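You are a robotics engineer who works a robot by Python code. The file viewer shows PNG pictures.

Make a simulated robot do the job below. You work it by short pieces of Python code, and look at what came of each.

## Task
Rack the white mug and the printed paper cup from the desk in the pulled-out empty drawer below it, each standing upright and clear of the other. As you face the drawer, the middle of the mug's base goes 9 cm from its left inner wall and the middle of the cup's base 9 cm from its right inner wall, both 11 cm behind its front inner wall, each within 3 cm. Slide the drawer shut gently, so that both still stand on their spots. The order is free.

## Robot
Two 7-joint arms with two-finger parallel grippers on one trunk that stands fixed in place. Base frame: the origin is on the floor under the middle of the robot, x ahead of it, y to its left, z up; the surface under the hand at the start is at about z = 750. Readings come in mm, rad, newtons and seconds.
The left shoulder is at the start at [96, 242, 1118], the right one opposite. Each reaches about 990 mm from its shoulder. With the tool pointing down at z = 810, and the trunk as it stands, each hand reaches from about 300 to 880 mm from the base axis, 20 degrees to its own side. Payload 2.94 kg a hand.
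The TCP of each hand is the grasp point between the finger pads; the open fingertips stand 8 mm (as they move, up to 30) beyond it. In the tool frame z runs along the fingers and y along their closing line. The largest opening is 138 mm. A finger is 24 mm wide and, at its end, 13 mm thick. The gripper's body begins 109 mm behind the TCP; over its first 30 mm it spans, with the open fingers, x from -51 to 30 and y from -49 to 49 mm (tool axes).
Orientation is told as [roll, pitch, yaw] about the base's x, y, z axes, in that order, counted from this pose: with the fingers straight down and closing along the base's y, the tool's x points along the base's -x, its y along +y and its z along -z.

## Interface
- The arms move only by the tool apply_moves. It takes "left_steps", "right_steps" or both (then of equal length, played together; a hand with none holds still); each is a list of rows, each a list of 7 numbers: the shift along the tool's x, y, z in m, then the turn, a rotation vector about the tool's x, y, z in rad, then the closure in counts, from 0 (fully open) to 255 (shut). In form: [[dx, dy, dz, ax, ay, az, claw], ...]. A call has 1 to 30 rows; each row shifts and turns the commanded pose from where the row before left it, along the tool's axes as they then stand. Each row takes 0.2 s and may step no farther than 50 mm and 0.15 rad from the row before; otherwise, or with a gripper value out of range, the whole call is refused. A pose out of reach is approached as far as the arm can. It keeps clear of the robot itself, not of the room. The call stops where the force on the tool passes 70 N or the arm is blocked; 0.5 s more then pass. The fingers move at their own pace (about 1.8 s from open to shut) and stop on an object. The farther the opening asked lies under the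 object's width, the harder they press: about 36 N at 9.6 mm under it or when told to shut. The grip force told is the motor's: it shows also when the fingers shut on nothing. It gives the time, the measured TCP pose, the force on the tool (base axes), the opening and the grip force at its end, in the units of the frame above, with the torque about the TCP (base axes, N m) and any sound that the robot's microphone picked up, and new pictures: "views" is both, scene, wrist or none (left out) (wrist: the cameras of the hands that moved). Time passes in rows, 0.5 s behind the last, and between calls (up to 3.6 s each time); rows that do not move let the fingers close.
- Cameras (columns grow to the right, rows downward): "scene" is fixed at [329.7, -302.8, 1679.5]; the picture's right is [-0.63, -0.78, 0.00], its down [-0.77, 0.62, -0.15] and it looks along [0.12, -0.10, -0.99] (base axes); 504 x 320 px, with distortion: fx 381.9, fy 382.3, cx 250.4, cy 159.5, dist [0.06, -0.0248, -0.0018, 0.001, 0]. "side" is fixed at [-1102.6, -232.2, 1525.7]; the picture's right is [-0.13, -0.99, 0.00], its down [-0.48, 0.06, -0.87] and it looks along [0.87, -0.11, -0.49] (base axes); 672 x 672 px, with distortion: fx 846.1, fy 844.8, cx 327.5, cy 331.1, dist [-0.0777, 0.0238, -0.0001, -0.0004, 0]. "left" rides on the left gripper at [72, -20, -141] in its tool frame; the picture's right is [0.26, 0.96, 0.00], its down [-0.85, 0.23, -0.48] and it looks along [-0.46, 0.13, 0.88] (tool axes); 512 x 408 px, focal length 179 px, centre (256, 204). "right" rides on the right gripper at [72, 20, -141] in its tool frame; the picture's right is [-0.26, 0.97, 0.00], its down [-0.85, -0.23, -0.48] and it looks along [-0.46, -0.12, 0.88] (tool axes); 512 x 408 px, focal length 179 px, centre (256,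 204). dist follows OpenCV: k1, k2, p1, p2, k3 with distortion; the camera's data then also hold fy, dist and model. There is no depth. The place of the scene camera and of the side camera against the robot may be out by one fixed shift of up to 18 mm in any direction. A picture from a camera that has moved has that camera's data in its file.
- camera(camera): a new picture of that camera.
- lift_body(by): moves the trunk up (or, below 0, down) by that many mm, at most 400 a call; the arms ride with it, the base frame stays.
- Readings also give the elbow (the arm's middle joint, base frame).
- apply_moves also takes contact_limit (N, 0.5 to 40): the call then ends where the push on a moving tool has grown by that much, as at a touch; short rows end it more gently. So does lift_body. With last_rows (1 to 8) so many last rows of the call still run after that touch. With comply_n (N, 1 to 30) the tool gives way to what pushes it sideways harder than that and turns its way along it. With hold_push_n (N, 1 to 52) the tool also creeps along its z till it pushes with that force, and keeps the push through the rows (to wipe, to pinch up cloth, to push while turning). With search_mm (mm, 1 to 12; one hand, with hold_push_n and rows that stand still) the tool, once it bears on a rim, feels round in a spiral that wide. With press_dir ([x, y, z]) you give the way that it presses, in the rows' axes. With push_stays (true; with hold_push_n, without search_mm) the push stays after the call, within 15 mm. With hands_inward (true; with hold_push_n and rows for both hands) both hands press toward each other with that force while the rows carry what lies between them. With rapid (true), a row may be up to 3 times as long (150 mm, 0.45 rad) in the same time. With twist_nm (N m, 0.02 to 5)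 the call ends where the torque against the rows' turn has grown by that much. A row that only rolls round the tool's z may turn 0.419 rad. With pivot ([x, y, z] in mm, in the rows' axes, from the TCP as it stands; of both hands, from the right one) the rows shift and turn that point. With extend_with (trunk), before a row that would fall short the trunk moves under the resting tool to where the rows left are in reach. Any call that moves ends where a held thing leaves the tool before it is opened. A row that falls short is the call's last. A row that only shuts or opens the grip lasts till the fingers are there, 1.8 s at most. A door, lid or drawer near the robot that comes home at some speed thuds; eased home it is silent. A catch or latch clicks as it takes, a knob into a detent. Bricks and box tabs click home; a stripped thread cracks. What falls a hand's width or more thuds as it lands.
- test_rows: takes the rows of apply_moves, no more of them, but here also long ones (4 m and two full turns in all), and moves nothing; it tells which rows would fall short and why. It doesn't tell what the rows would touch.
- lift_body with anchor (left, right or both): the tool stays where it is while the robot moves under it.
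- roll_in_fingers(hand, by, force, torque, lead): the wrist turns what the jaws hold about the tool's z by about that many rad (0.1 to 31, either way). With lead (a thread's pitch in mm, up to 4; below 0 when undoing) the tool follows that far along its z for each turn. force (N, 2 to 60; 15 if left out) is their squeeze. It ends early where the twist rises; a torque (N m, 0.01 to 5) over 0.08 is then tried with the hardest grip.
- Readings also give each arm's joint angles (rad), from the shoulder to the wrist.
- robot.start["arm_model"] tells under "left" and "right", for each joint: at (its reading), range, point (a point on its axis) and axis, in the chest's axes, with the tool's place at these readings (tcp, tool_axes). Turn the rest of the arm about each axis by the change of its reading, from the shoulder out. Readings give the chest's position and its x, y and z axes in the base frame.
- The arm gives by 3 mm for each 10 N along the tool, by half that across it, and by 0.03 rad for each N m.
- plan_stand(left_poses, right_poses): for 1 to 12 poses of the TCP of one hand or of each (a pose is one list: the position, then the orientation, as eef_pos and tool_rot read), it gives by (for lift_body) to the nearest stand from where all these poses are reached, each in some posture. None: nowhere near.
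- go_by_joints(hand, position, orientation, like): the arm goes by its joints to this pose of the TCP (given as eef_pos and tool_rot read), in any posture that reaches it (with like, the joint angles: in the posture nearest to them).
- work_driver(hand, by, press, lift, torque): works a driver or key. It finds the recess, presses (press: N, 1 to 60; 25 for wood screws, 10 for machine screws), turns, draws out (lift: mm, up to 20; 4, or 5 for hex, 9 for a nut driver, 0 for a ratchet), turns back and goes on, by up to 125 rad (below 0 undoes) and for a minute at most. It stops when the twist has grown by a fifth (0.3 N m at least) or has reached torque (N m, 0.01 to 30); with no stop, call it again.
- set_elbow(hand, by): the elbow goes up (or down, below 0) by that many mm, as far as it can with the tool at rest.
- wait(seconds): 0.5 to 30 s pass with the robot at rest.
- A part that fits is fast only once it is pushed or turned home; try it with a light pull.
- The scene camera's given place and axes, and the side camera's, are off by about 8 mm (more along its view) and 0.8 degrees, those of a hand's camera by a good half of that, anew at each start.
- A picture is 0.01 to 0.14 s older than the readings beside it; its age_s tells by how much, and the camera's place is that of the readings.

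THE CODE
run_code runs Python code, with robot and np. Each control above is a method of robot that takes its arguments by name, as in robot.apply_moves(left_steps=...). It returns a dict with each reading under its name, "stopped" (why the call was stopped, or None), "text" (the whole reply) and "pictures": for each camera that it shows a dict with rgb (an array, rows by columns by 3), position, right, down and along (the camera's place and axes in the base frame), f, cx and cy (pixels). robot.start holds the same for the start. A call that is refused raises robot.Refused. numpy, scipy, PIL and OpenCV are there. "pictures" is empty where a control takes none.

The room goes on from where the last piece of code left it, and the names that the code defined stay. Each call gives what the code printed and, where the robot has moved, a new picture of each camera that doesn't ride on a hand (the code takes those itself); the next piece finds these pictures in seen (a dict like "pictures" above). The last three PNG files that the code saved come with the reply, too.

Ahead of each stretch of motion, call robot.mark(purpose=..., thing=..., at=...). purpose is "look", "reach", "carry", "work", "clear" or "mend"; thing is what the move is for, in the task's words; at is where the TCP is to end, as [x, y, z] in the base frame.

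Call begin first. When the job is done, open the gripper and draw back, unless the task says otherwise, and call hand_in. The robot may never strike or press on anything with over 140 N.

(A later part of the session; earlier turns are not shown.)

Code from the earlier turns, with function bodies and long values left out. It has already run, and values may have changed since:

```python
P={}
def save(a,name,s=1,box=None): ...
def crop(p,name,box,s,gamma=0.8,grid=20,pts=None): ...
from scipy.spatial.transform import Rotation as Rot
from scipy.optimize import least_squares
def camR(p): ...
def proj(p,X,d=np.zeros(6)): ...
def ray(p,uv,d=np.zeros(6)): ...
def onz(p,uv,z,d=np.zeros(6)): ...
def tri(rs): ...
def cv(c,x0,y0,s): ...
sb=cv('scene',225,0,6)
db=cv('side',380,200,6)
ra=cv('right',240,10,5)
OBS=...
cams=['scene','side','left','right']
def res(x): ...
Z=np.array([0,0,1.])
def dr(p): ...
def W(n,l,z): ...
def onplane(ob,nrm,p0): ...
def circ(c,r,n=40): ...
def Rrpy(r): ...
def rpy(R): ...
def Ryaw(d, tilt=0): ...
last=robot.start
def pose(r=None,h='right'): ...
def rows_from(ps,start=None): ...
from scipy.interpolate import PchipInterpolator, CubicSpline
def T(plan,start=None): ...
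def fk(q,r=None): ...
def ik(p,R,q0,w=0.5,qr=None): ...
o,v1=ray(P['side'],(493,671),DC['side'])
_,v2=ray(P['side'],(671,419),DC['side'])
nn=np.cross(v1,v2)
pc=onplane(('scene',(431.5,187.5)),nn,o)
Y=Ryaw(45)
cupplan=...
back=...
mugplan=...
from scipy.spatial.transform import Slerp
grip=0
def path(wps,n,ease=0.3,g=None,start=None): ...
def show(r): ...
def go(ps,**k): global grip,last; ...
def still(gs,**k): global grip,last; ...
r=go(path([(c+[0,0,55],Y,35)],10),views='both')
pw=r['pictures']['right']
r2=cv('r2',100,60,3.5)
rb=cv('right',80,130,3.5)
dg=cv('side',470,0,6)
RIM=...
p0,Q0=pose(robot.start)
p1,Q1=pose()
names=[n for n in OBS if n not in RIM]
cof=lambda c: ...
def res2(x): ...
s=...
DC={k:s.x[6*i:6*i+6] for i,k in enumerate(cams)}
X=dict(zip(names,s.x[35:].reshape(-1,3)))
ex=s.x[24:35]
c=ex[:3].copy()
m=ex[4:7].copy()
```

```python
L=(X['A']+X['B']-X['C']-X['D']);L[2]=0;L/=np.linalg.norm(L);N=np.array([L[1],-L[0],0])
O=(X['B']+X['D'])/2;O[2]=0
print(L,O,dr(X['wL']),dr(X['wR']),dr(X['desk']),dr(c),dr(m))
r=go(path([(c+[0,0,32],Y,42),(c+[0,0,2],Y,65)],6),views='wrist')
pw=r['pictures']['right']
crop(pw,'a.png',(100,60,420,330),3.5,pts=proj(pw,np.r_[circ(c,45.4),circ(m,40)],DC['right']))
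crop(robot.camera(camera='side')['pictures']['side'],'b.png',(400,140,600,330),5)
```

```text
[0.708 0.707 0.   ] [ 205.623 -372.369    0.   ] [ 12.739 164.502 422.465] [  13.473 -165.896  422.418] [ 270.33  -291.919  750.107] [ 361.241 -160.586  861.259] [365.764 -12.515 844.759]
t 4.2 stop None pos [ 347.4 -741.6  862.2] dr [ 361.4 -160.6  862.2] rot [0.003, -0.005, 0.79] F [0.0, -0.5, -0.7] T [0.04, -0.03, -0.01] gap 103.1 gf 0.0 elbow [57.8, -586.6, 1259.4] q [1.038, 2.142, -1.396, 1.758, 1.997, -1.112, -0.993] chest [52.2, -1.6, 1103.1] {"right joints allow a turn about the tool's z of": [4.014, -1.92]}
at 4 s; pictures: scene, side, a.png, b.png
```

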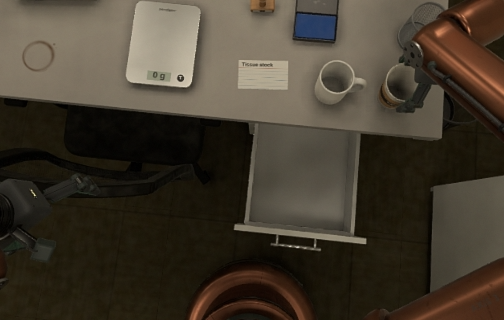

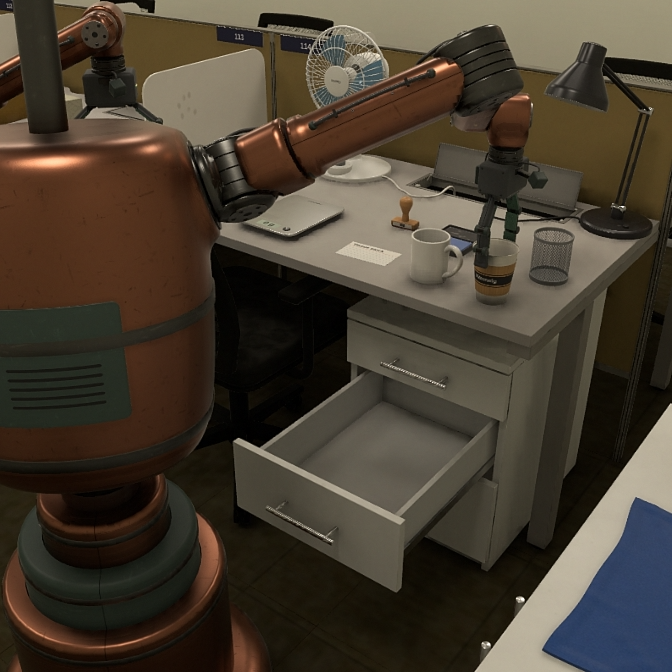

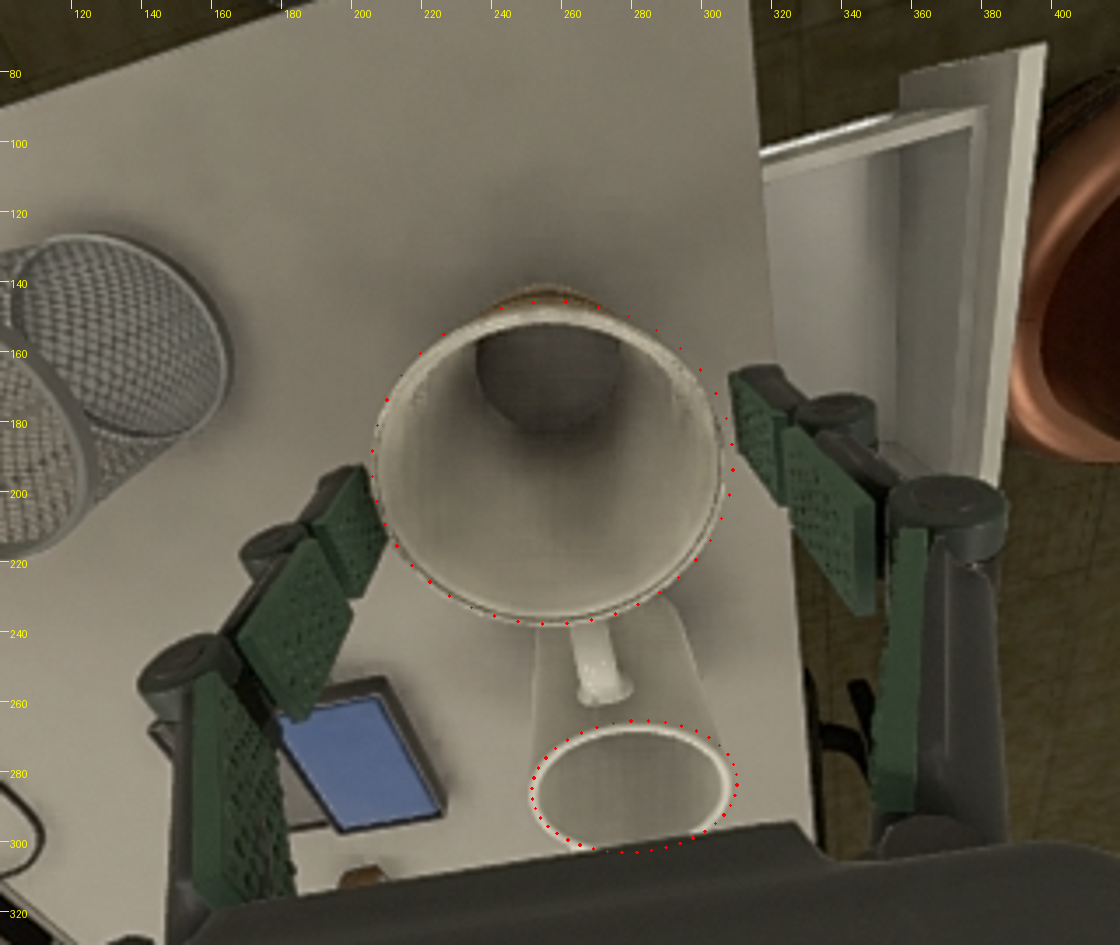

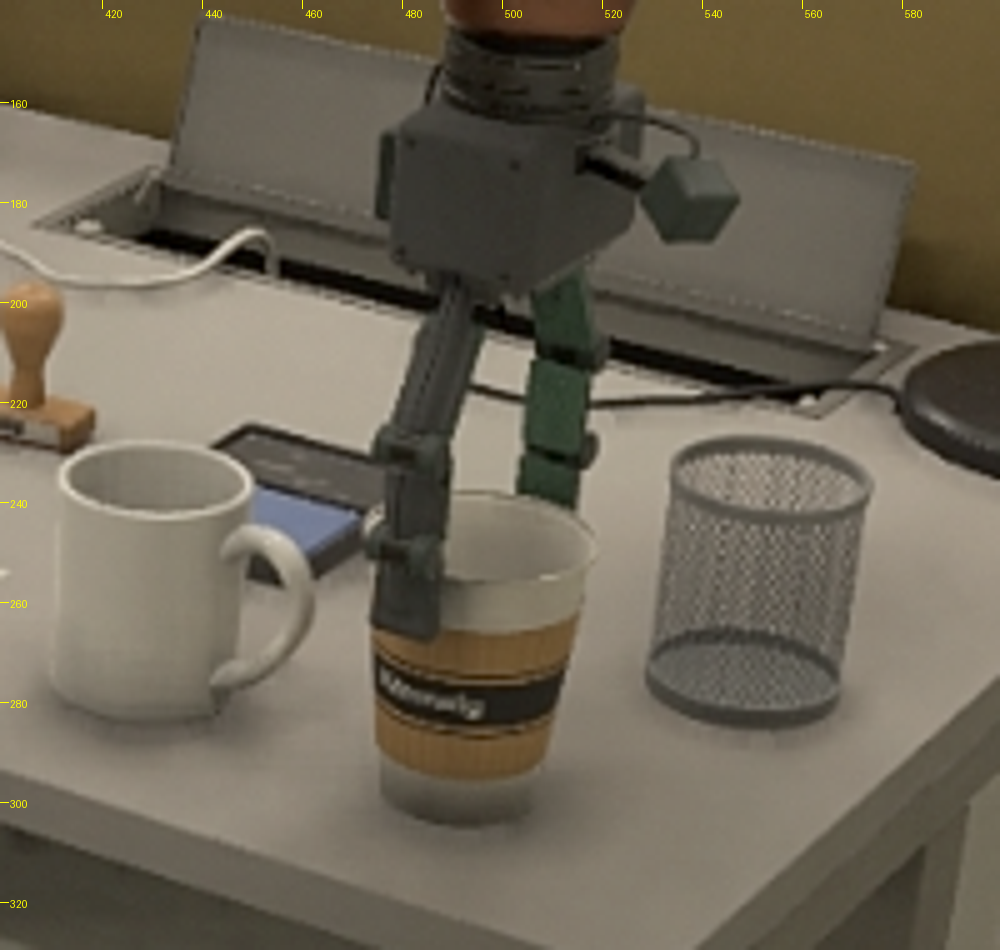

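```python
r=still([82,94,94],views='wrist')
pw=r['pictures']['right']
crop(pw,'a.png',(100,60,420,330),3.5,pts=proj(pw,np.r_[circ(c,45.4)],DC['right']))
```

```text
t 5.3 stop None pos [ 347.3 -741.8  862.2] dr [ 361.5 -160.8  862.2] rot [-0.005, -0.003, 0.792] F [0.1, 0.4, -0.1] T [-0.03, 0.01, 0.02] gap 87.0 gf 0.1 elbow [54.7, -587.0, 1261.6] q [1.037, 2.145, -1.396, 1.765, 1.993, -1.103, -0.991] chest [52.2, -1.6, 1103.1] {'left_mean force': [0.26, 0.21, -0.11], 'right_mean force': [0.06, -0.1, -0.02], "right joints allow a turn about the tool's z of": [4.014, -1.92]}
at 5 s; pictures: scene, side, a.png
```

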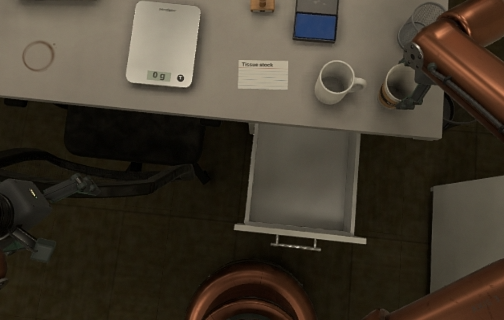

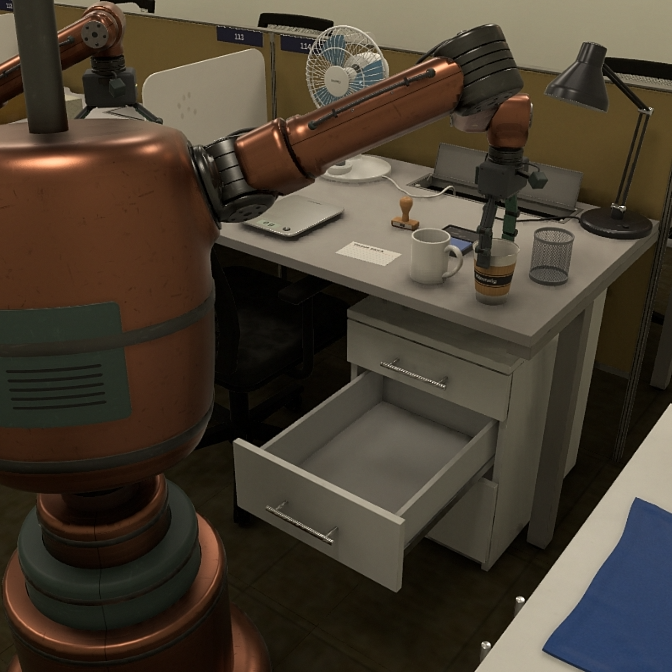

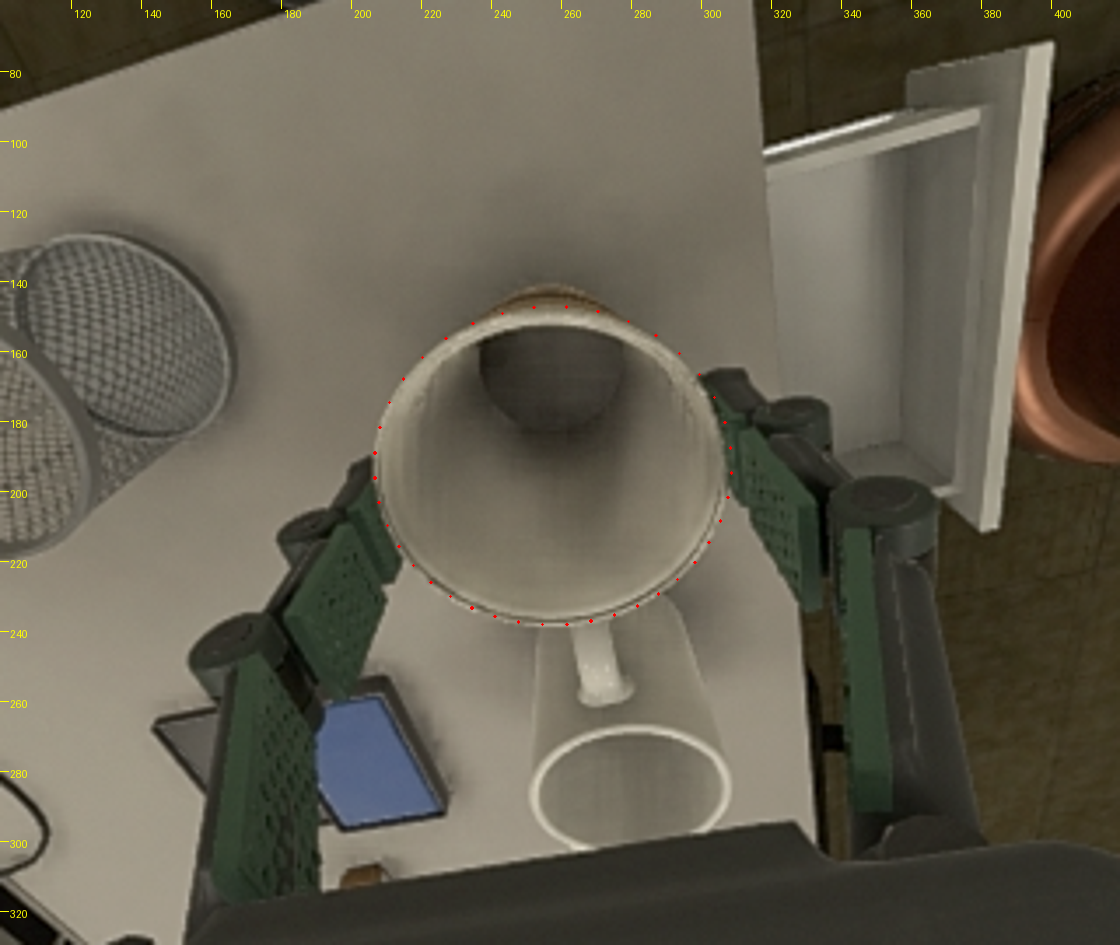

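```python
r=still([100],views='wrist')
pw=r['pictures']['right']
crop(pw,'a.png',(150,110,370,290),5,pts=proj(pw,np.r_[circ(c,45.4)],DC['right']))
```

```text
t 5.8 stop None pos [ 347.1 -741.7  862.3] dr [ 361.3 -160.9  862.3] rot [-0.005, -0.003, 0.792] F [-0.5, -0.2, 2.0] T [0.01, -0.02, -0.02] gap 84.6 gf 2.1 elbow [55.1, -585.6, 1262.8] q [1.037, 2.147, -1.398, 1.766, 1.993, -1.1, -0.99] chest [52.1, -1.5, 1103.1] {'left_mean force': [0.01, 0.29, -0.43], 'right_mean force': [0.31, -0.18, 0.5], "right joints allow a turn about the tool's z of": [4.014, -1.92]}
at 6 s; pictures: scene, side, a.png
```

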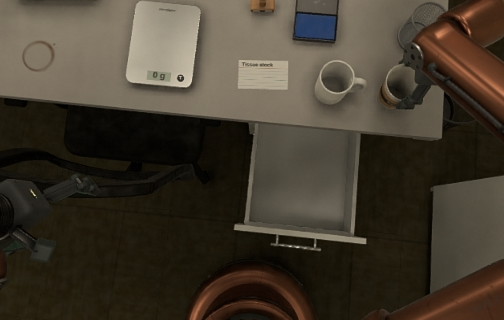

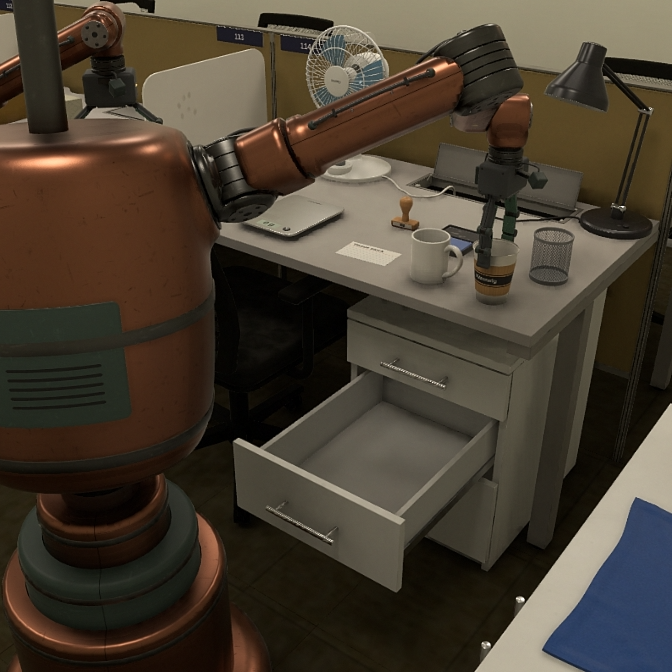

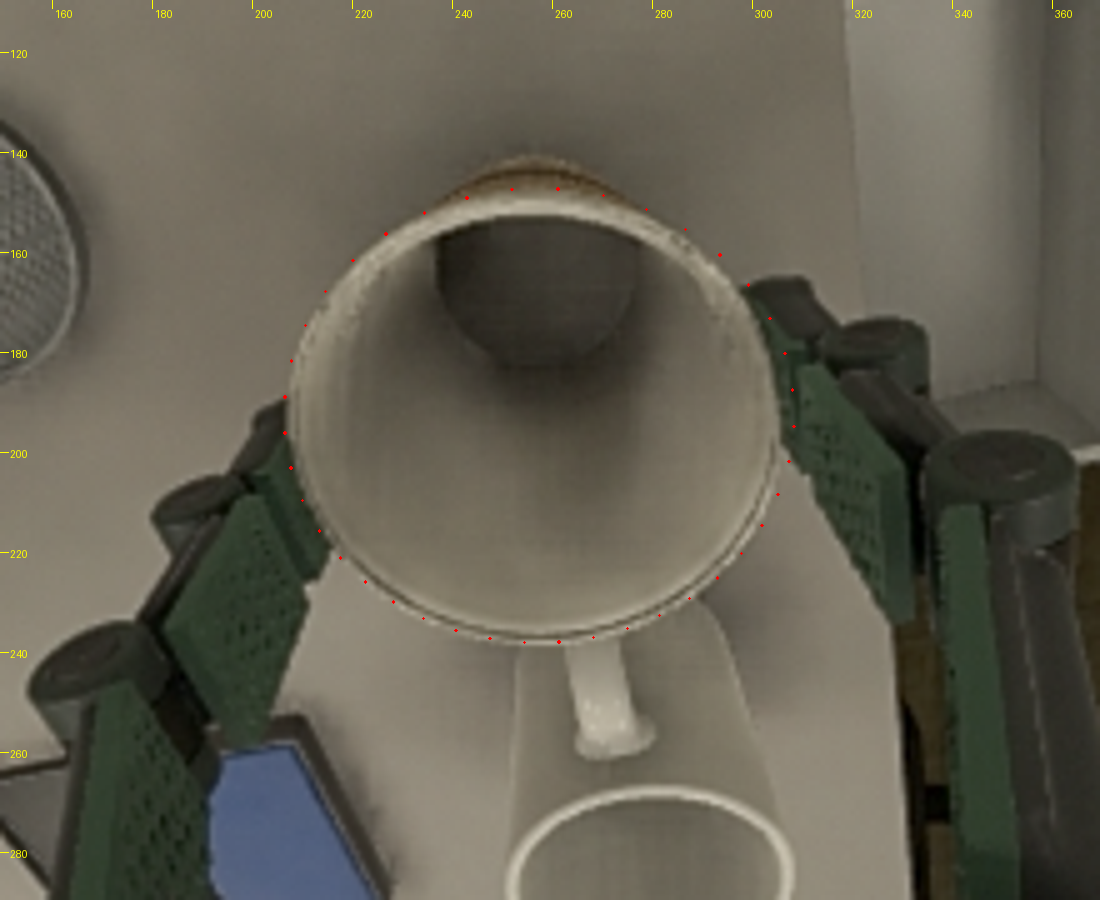

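```python
FL=310.
cupT=W(123,-75.7,FL+112)
robot.mark(purpose='carry',thing='printed paper cup',at=cupT.tolist())
g0=pose()[0];print(g0)
r=go(path([(g0+[0,0,24]-4*N,Y,100)],4),views='wrist')
pw=r['pictures']['right']
crop(pw,'a.png',(150,110,370,290),5,pts=proj(pw,np.r_[circ(pose()[0]-[0,0,1],45.4)],DC['right']))
crop(robot.camera(camera='side')['pictures']['side'],'b.png',(400,140,600,330),5)
```

```text
[ 347.1 -741.7  862.3]
t 7.7 stop None pos [ 342.3 -738.7  886.4] dr [ 355.8 -162.1  886.4] rot [0.003, -0.002, 0.789] F [0.4, 0.0, -1.2] T [0.0, 0.06, 0.0] gap 84.6 gf 1.1 elbow [45.6, -581.5, 1269.4] q [1.051, 2.176, -1.358, 1.77, 2.011, -1.166, -0.995] chest [52.2, -1.6, 1103.1] {"right joints allow a turn about the tool's z of": [4.014, -1.92]}
at 8 s; pictures: scene, side, a.png, b.png
```

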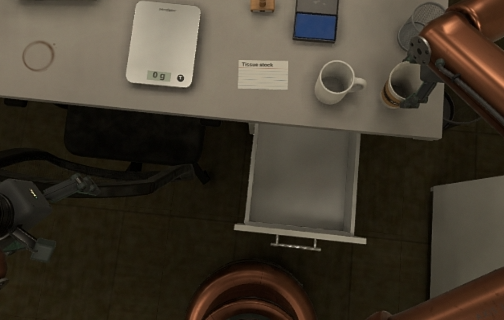

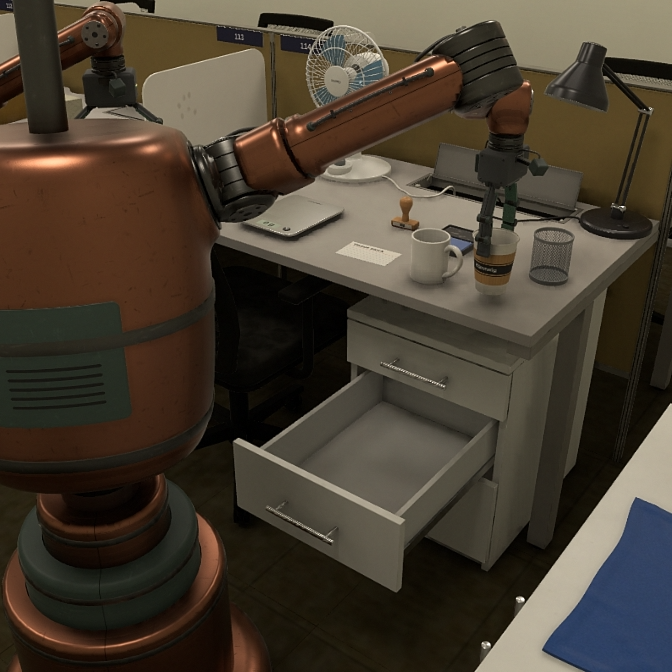

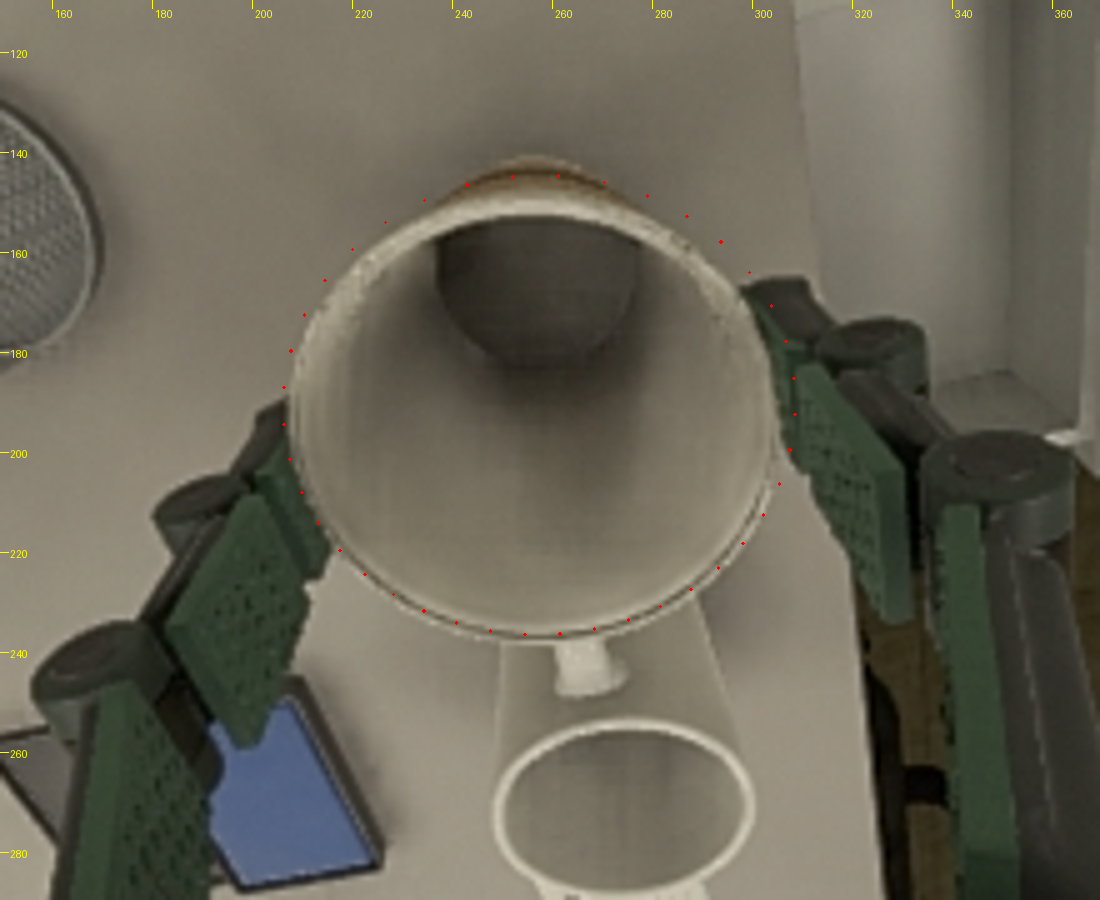

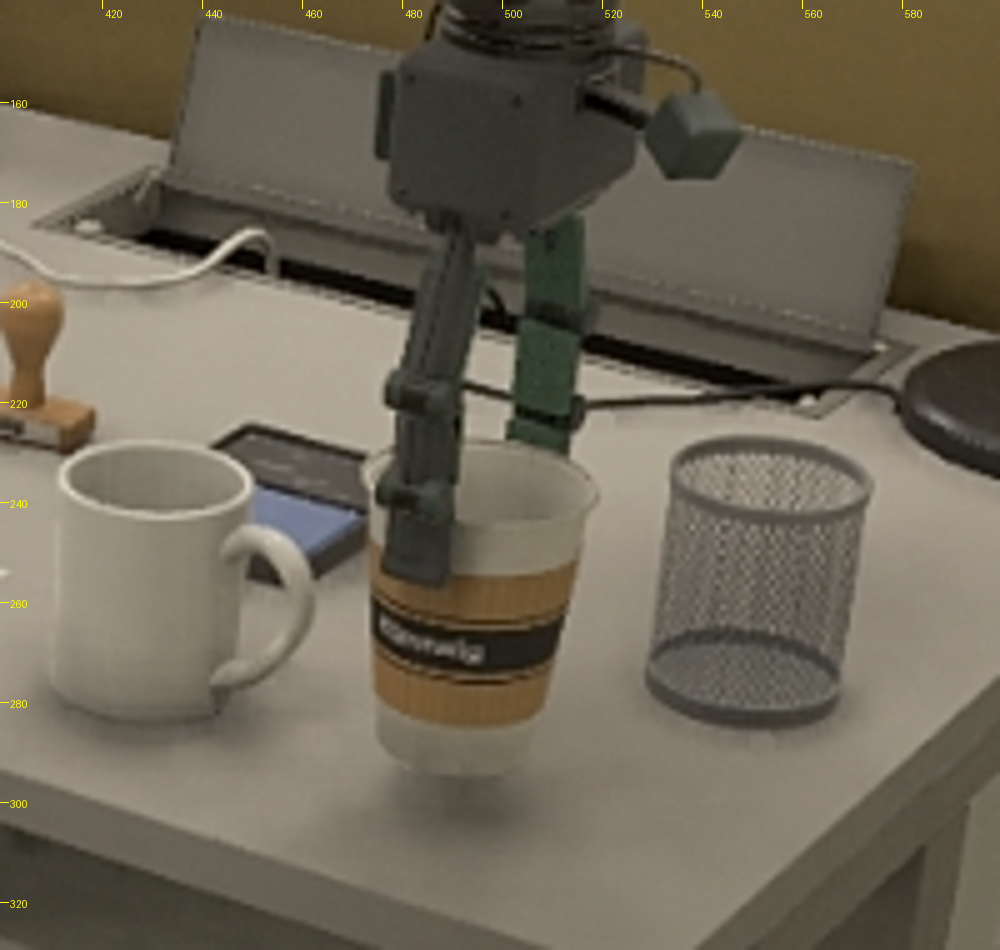

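```python
r=still([106],views='wrist')
pw=r['pictures']['right'];pw_hold=pw
crop(pw,'a.png',(150,110,370,290),5)
wp=[(W(285,-135,890),Y,106),(W(205,-75,882),Y,106),(W(176,-60,820),Y,106),(W(155,-62,730),Y,106),(W(126,-74,580),Y,106),(W(123,-75.7,470),Y,106)]
pp=path(wp,26,ease=0.25)
print(np.array([dr(p[0]) for p in pp]).round(0));print(T(pp))
```

```text
t 8.3 stop None pos [ 343.  -738.   888.6] dr [ 355.8 -161.2  888.6] rot [0.005, -0.003, 0.787] F [-0.3, -0.3, -0.1] T [0.01, 0.0, -0.02] gap 81.4 gf 2.4 elbow [45.6, -581.5, 1269.4] q [1.051, 2.176, -1.356, 1.768, 2.012, -1.169, -0.993] chest [52.2, -1.6, 1103.1] {'left_mean force': [-0.04, -0.09, 0.23], 'right_mean force': [0.23, -0.03, -0.1], "right joints allow a turn about the tool's z of": [4.014, -1.92]}
[[ 354. -161.  889.]
 [ 346. -159.  889.]
 [ 333. -155.  890.]
 [ 314. -148.  890.]
 [ 291. -138.  890.]
 [ 266. -124.  890.]
 [ 241. -103.  888.]
 [ 218.  -84.  885.]
 [ 201.  -72.  879.]
 [ 187.  -64.  855.]
 [ 177.  -60.  823.]
 [ 169.  -60.  796.]
 [ 163.  -61.  767.]
 [ 157.  -62.  738.]
 [ 150.  -63.  710.]
 [ 144.  -65.  681.]
 [ 137.  -68.  653.]
 [ 131.  -71.  624.]
 [ 127.  -73.  595.]
 [ 125.  -74.  567.]
 [ 124.  -75.  539.]
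 [ 124.  -75.  514.]
 [ 123.  -76.  494.]
 [ 123.  -76.  480.]
 [ 123.  -76.  472.]
 [ 123.  -76.  470.]]
every row is in reach
at 8 s; pictures: scene, side, a.png
```

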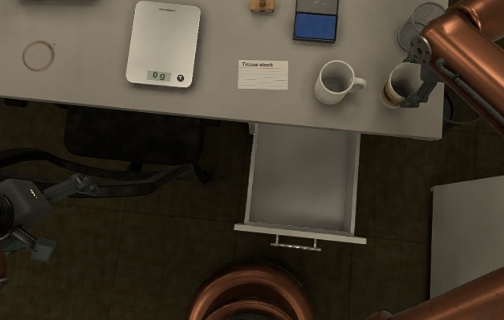

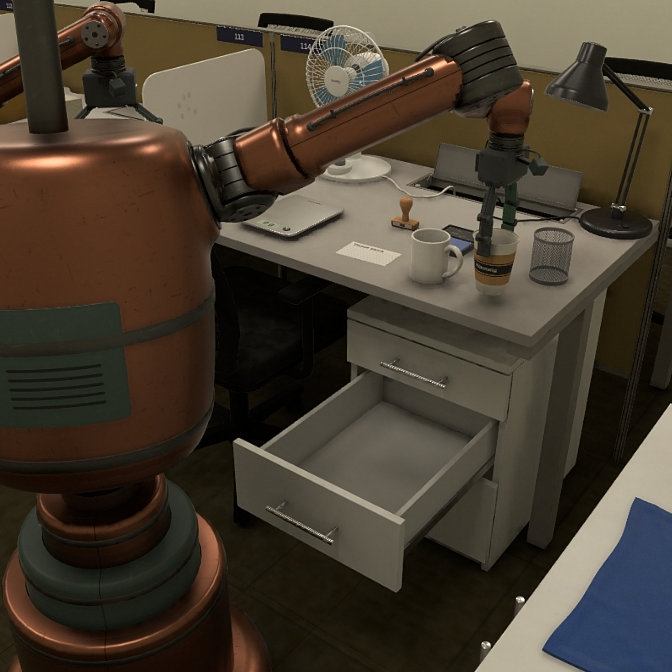

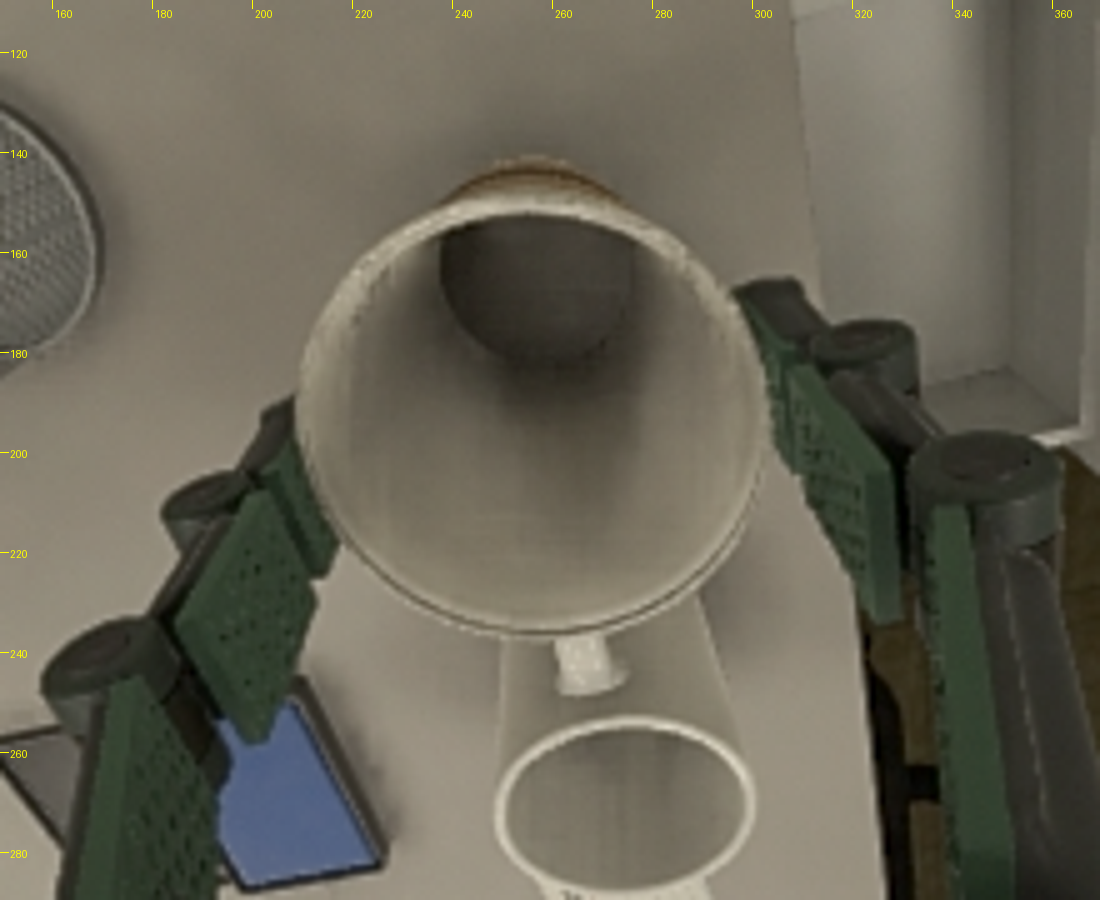

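```python
r=go(pp,views='wrist')
pw=r['pictures']['right'];P['r3']=pw
def box(z0=FL,z1=422.4,n0=13,l0=-165.7,l1=164.7,dn=0):
    pts=[]
    for z in(z0,z1):
        for l in np.linspace(l0,l1,23): pts.append(W(n0+dn,l,z))
        for n in np.linspace(n0,380,25): pts+= [W(n+dn,l0,z),W(n+dn,l1,z)]
    return np.array(pts)
crop(pw,'a.png',(0,0,512,408),2.6,pts=proj(pw,box(),DC['right']))
sd=robot.camera(camera='side')['pictures']['side']
crop(sd,'b.png',(220,200,560,610),3)
```

```text
t 9.7 stop stopped in row 5 (right hand): the held thing left the tool; the commanded pose is now the measured one pos [ 316.3 -681.6  889.2] dr [ 297.  -140.2  889.2] rot [-0.004, 0.003, 0.784] F [-0.4, -1.0, 1.3] T [0.01, 0.02, -0.01] gap 80.7 gf 0.0 elbow [8.4, -562.8, 1292.8] q [1.065, 2.299, -1.372, 2.023, 1.967, -1.105, -0.855] chest [51.9, -1.4, 1103.6] {"right joints allow a turn about the tool's z of": [4.363, -2.094], 'stopped in row 5 (right hand)': 'the held thing left the tool; the commanded pose is now the measured one'}
at 10 s; pictures: scene, side, a.png, b.png
```

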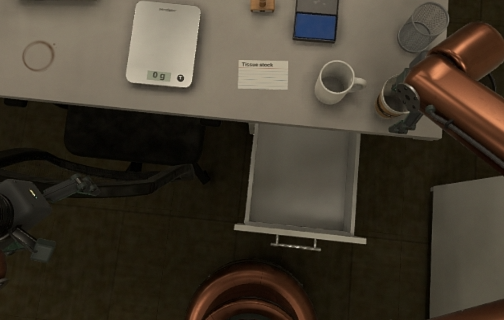

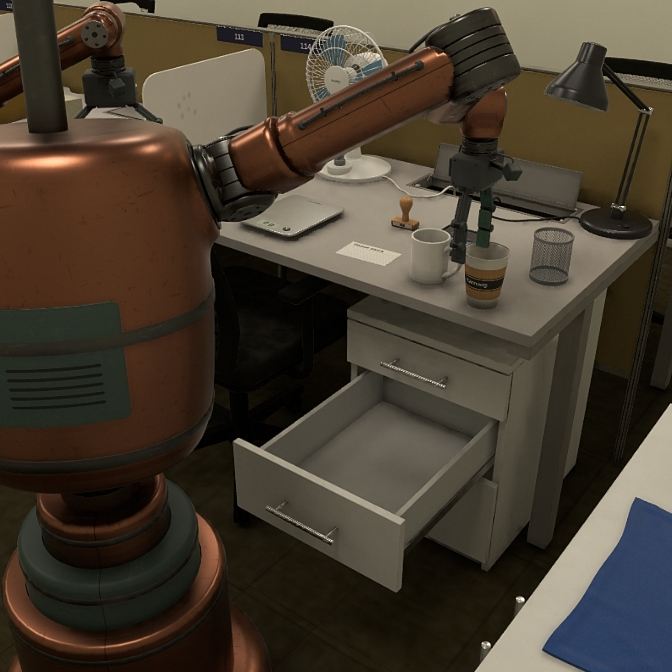

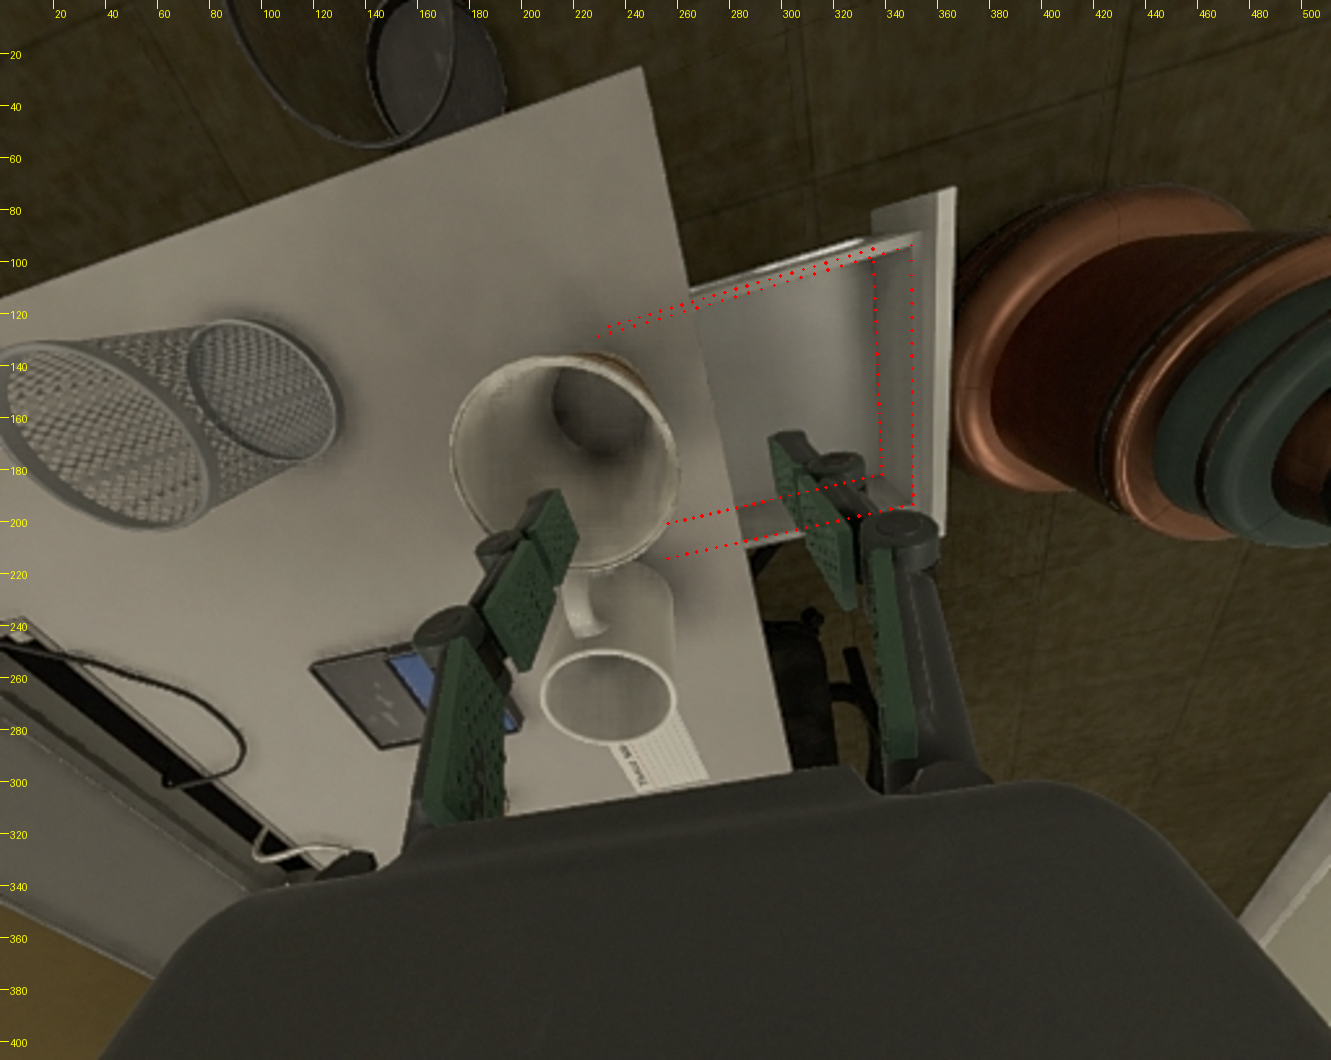

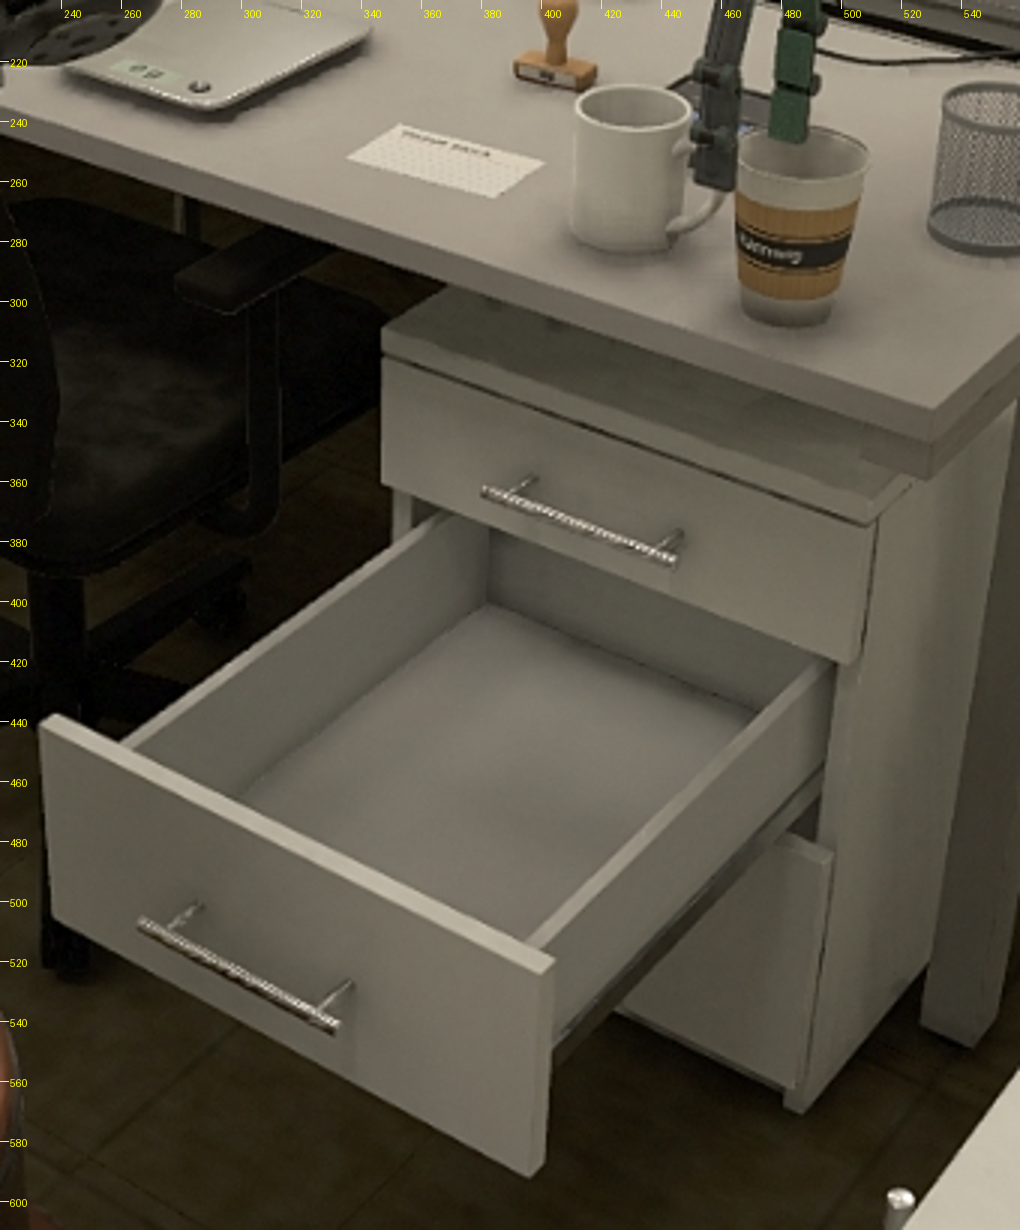

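```python
sc=robot.camera(camera='scene')['pictures']['scene'];pw=robot.camera(camera='right')['pictures']['right'];sd=robot.camera(camera='side')['pictures']['side']
r3=cv('r3',0,0,2.6);P['r3']=pw
pts=np.array([dr(onz(pw,r3(*u)[1],861.3,DC['right'])) for u in[(450,445),(680,475),(555,354),(590,570),(475,385),(655,400),(655,540),(480,522)]]);print(pts)
f=least_squares(lambda x:np.linalg.norm(pts[:,:2]-x[:2],axis=1)-x[2],[330,-160,45]);print(f.x,f.fun)
c2=W(f.x[0],f.x[1],861.3);cc=np.r_[circ(c2,45),circ(c2-[0,0,111],30)]
crop(pw,'a.png',(160,120,290,240),8,pts=proj(pw,cc,DC['right']))
crop(sd,'b.png',(420,180,560,320),7,pts=proj(sd,cc,DC['side']))
crop(P['side'],'c.png',(420,180,560,320),7,pts=proj(sd,np.r_[circ(c,45),circ(c-[0,0,111],30)],DC['side']))
```

```text
[[ 373.844 -178.848  861.3  ]
 [ 292.938 -144.997  861.3  ]
 [ 323.537 -199.105  861.3  ]
 [ 341.755 -111.705  861.3  ]
 [ 354.74  -196.626  861.3  ]
 [ 294.604 -175.343  861.3  ]
 [ 310.218 -119.159  861.3  ]
 [ 377.639 -145.749  861.3  ]]
[ 335.198 -156.302   44.509] [ 0.234 -0.763 -0.146  0.568  0.301  0.329  0.252 -0.775]
at 10 s; pictures: a.png, b.png, c.png
```

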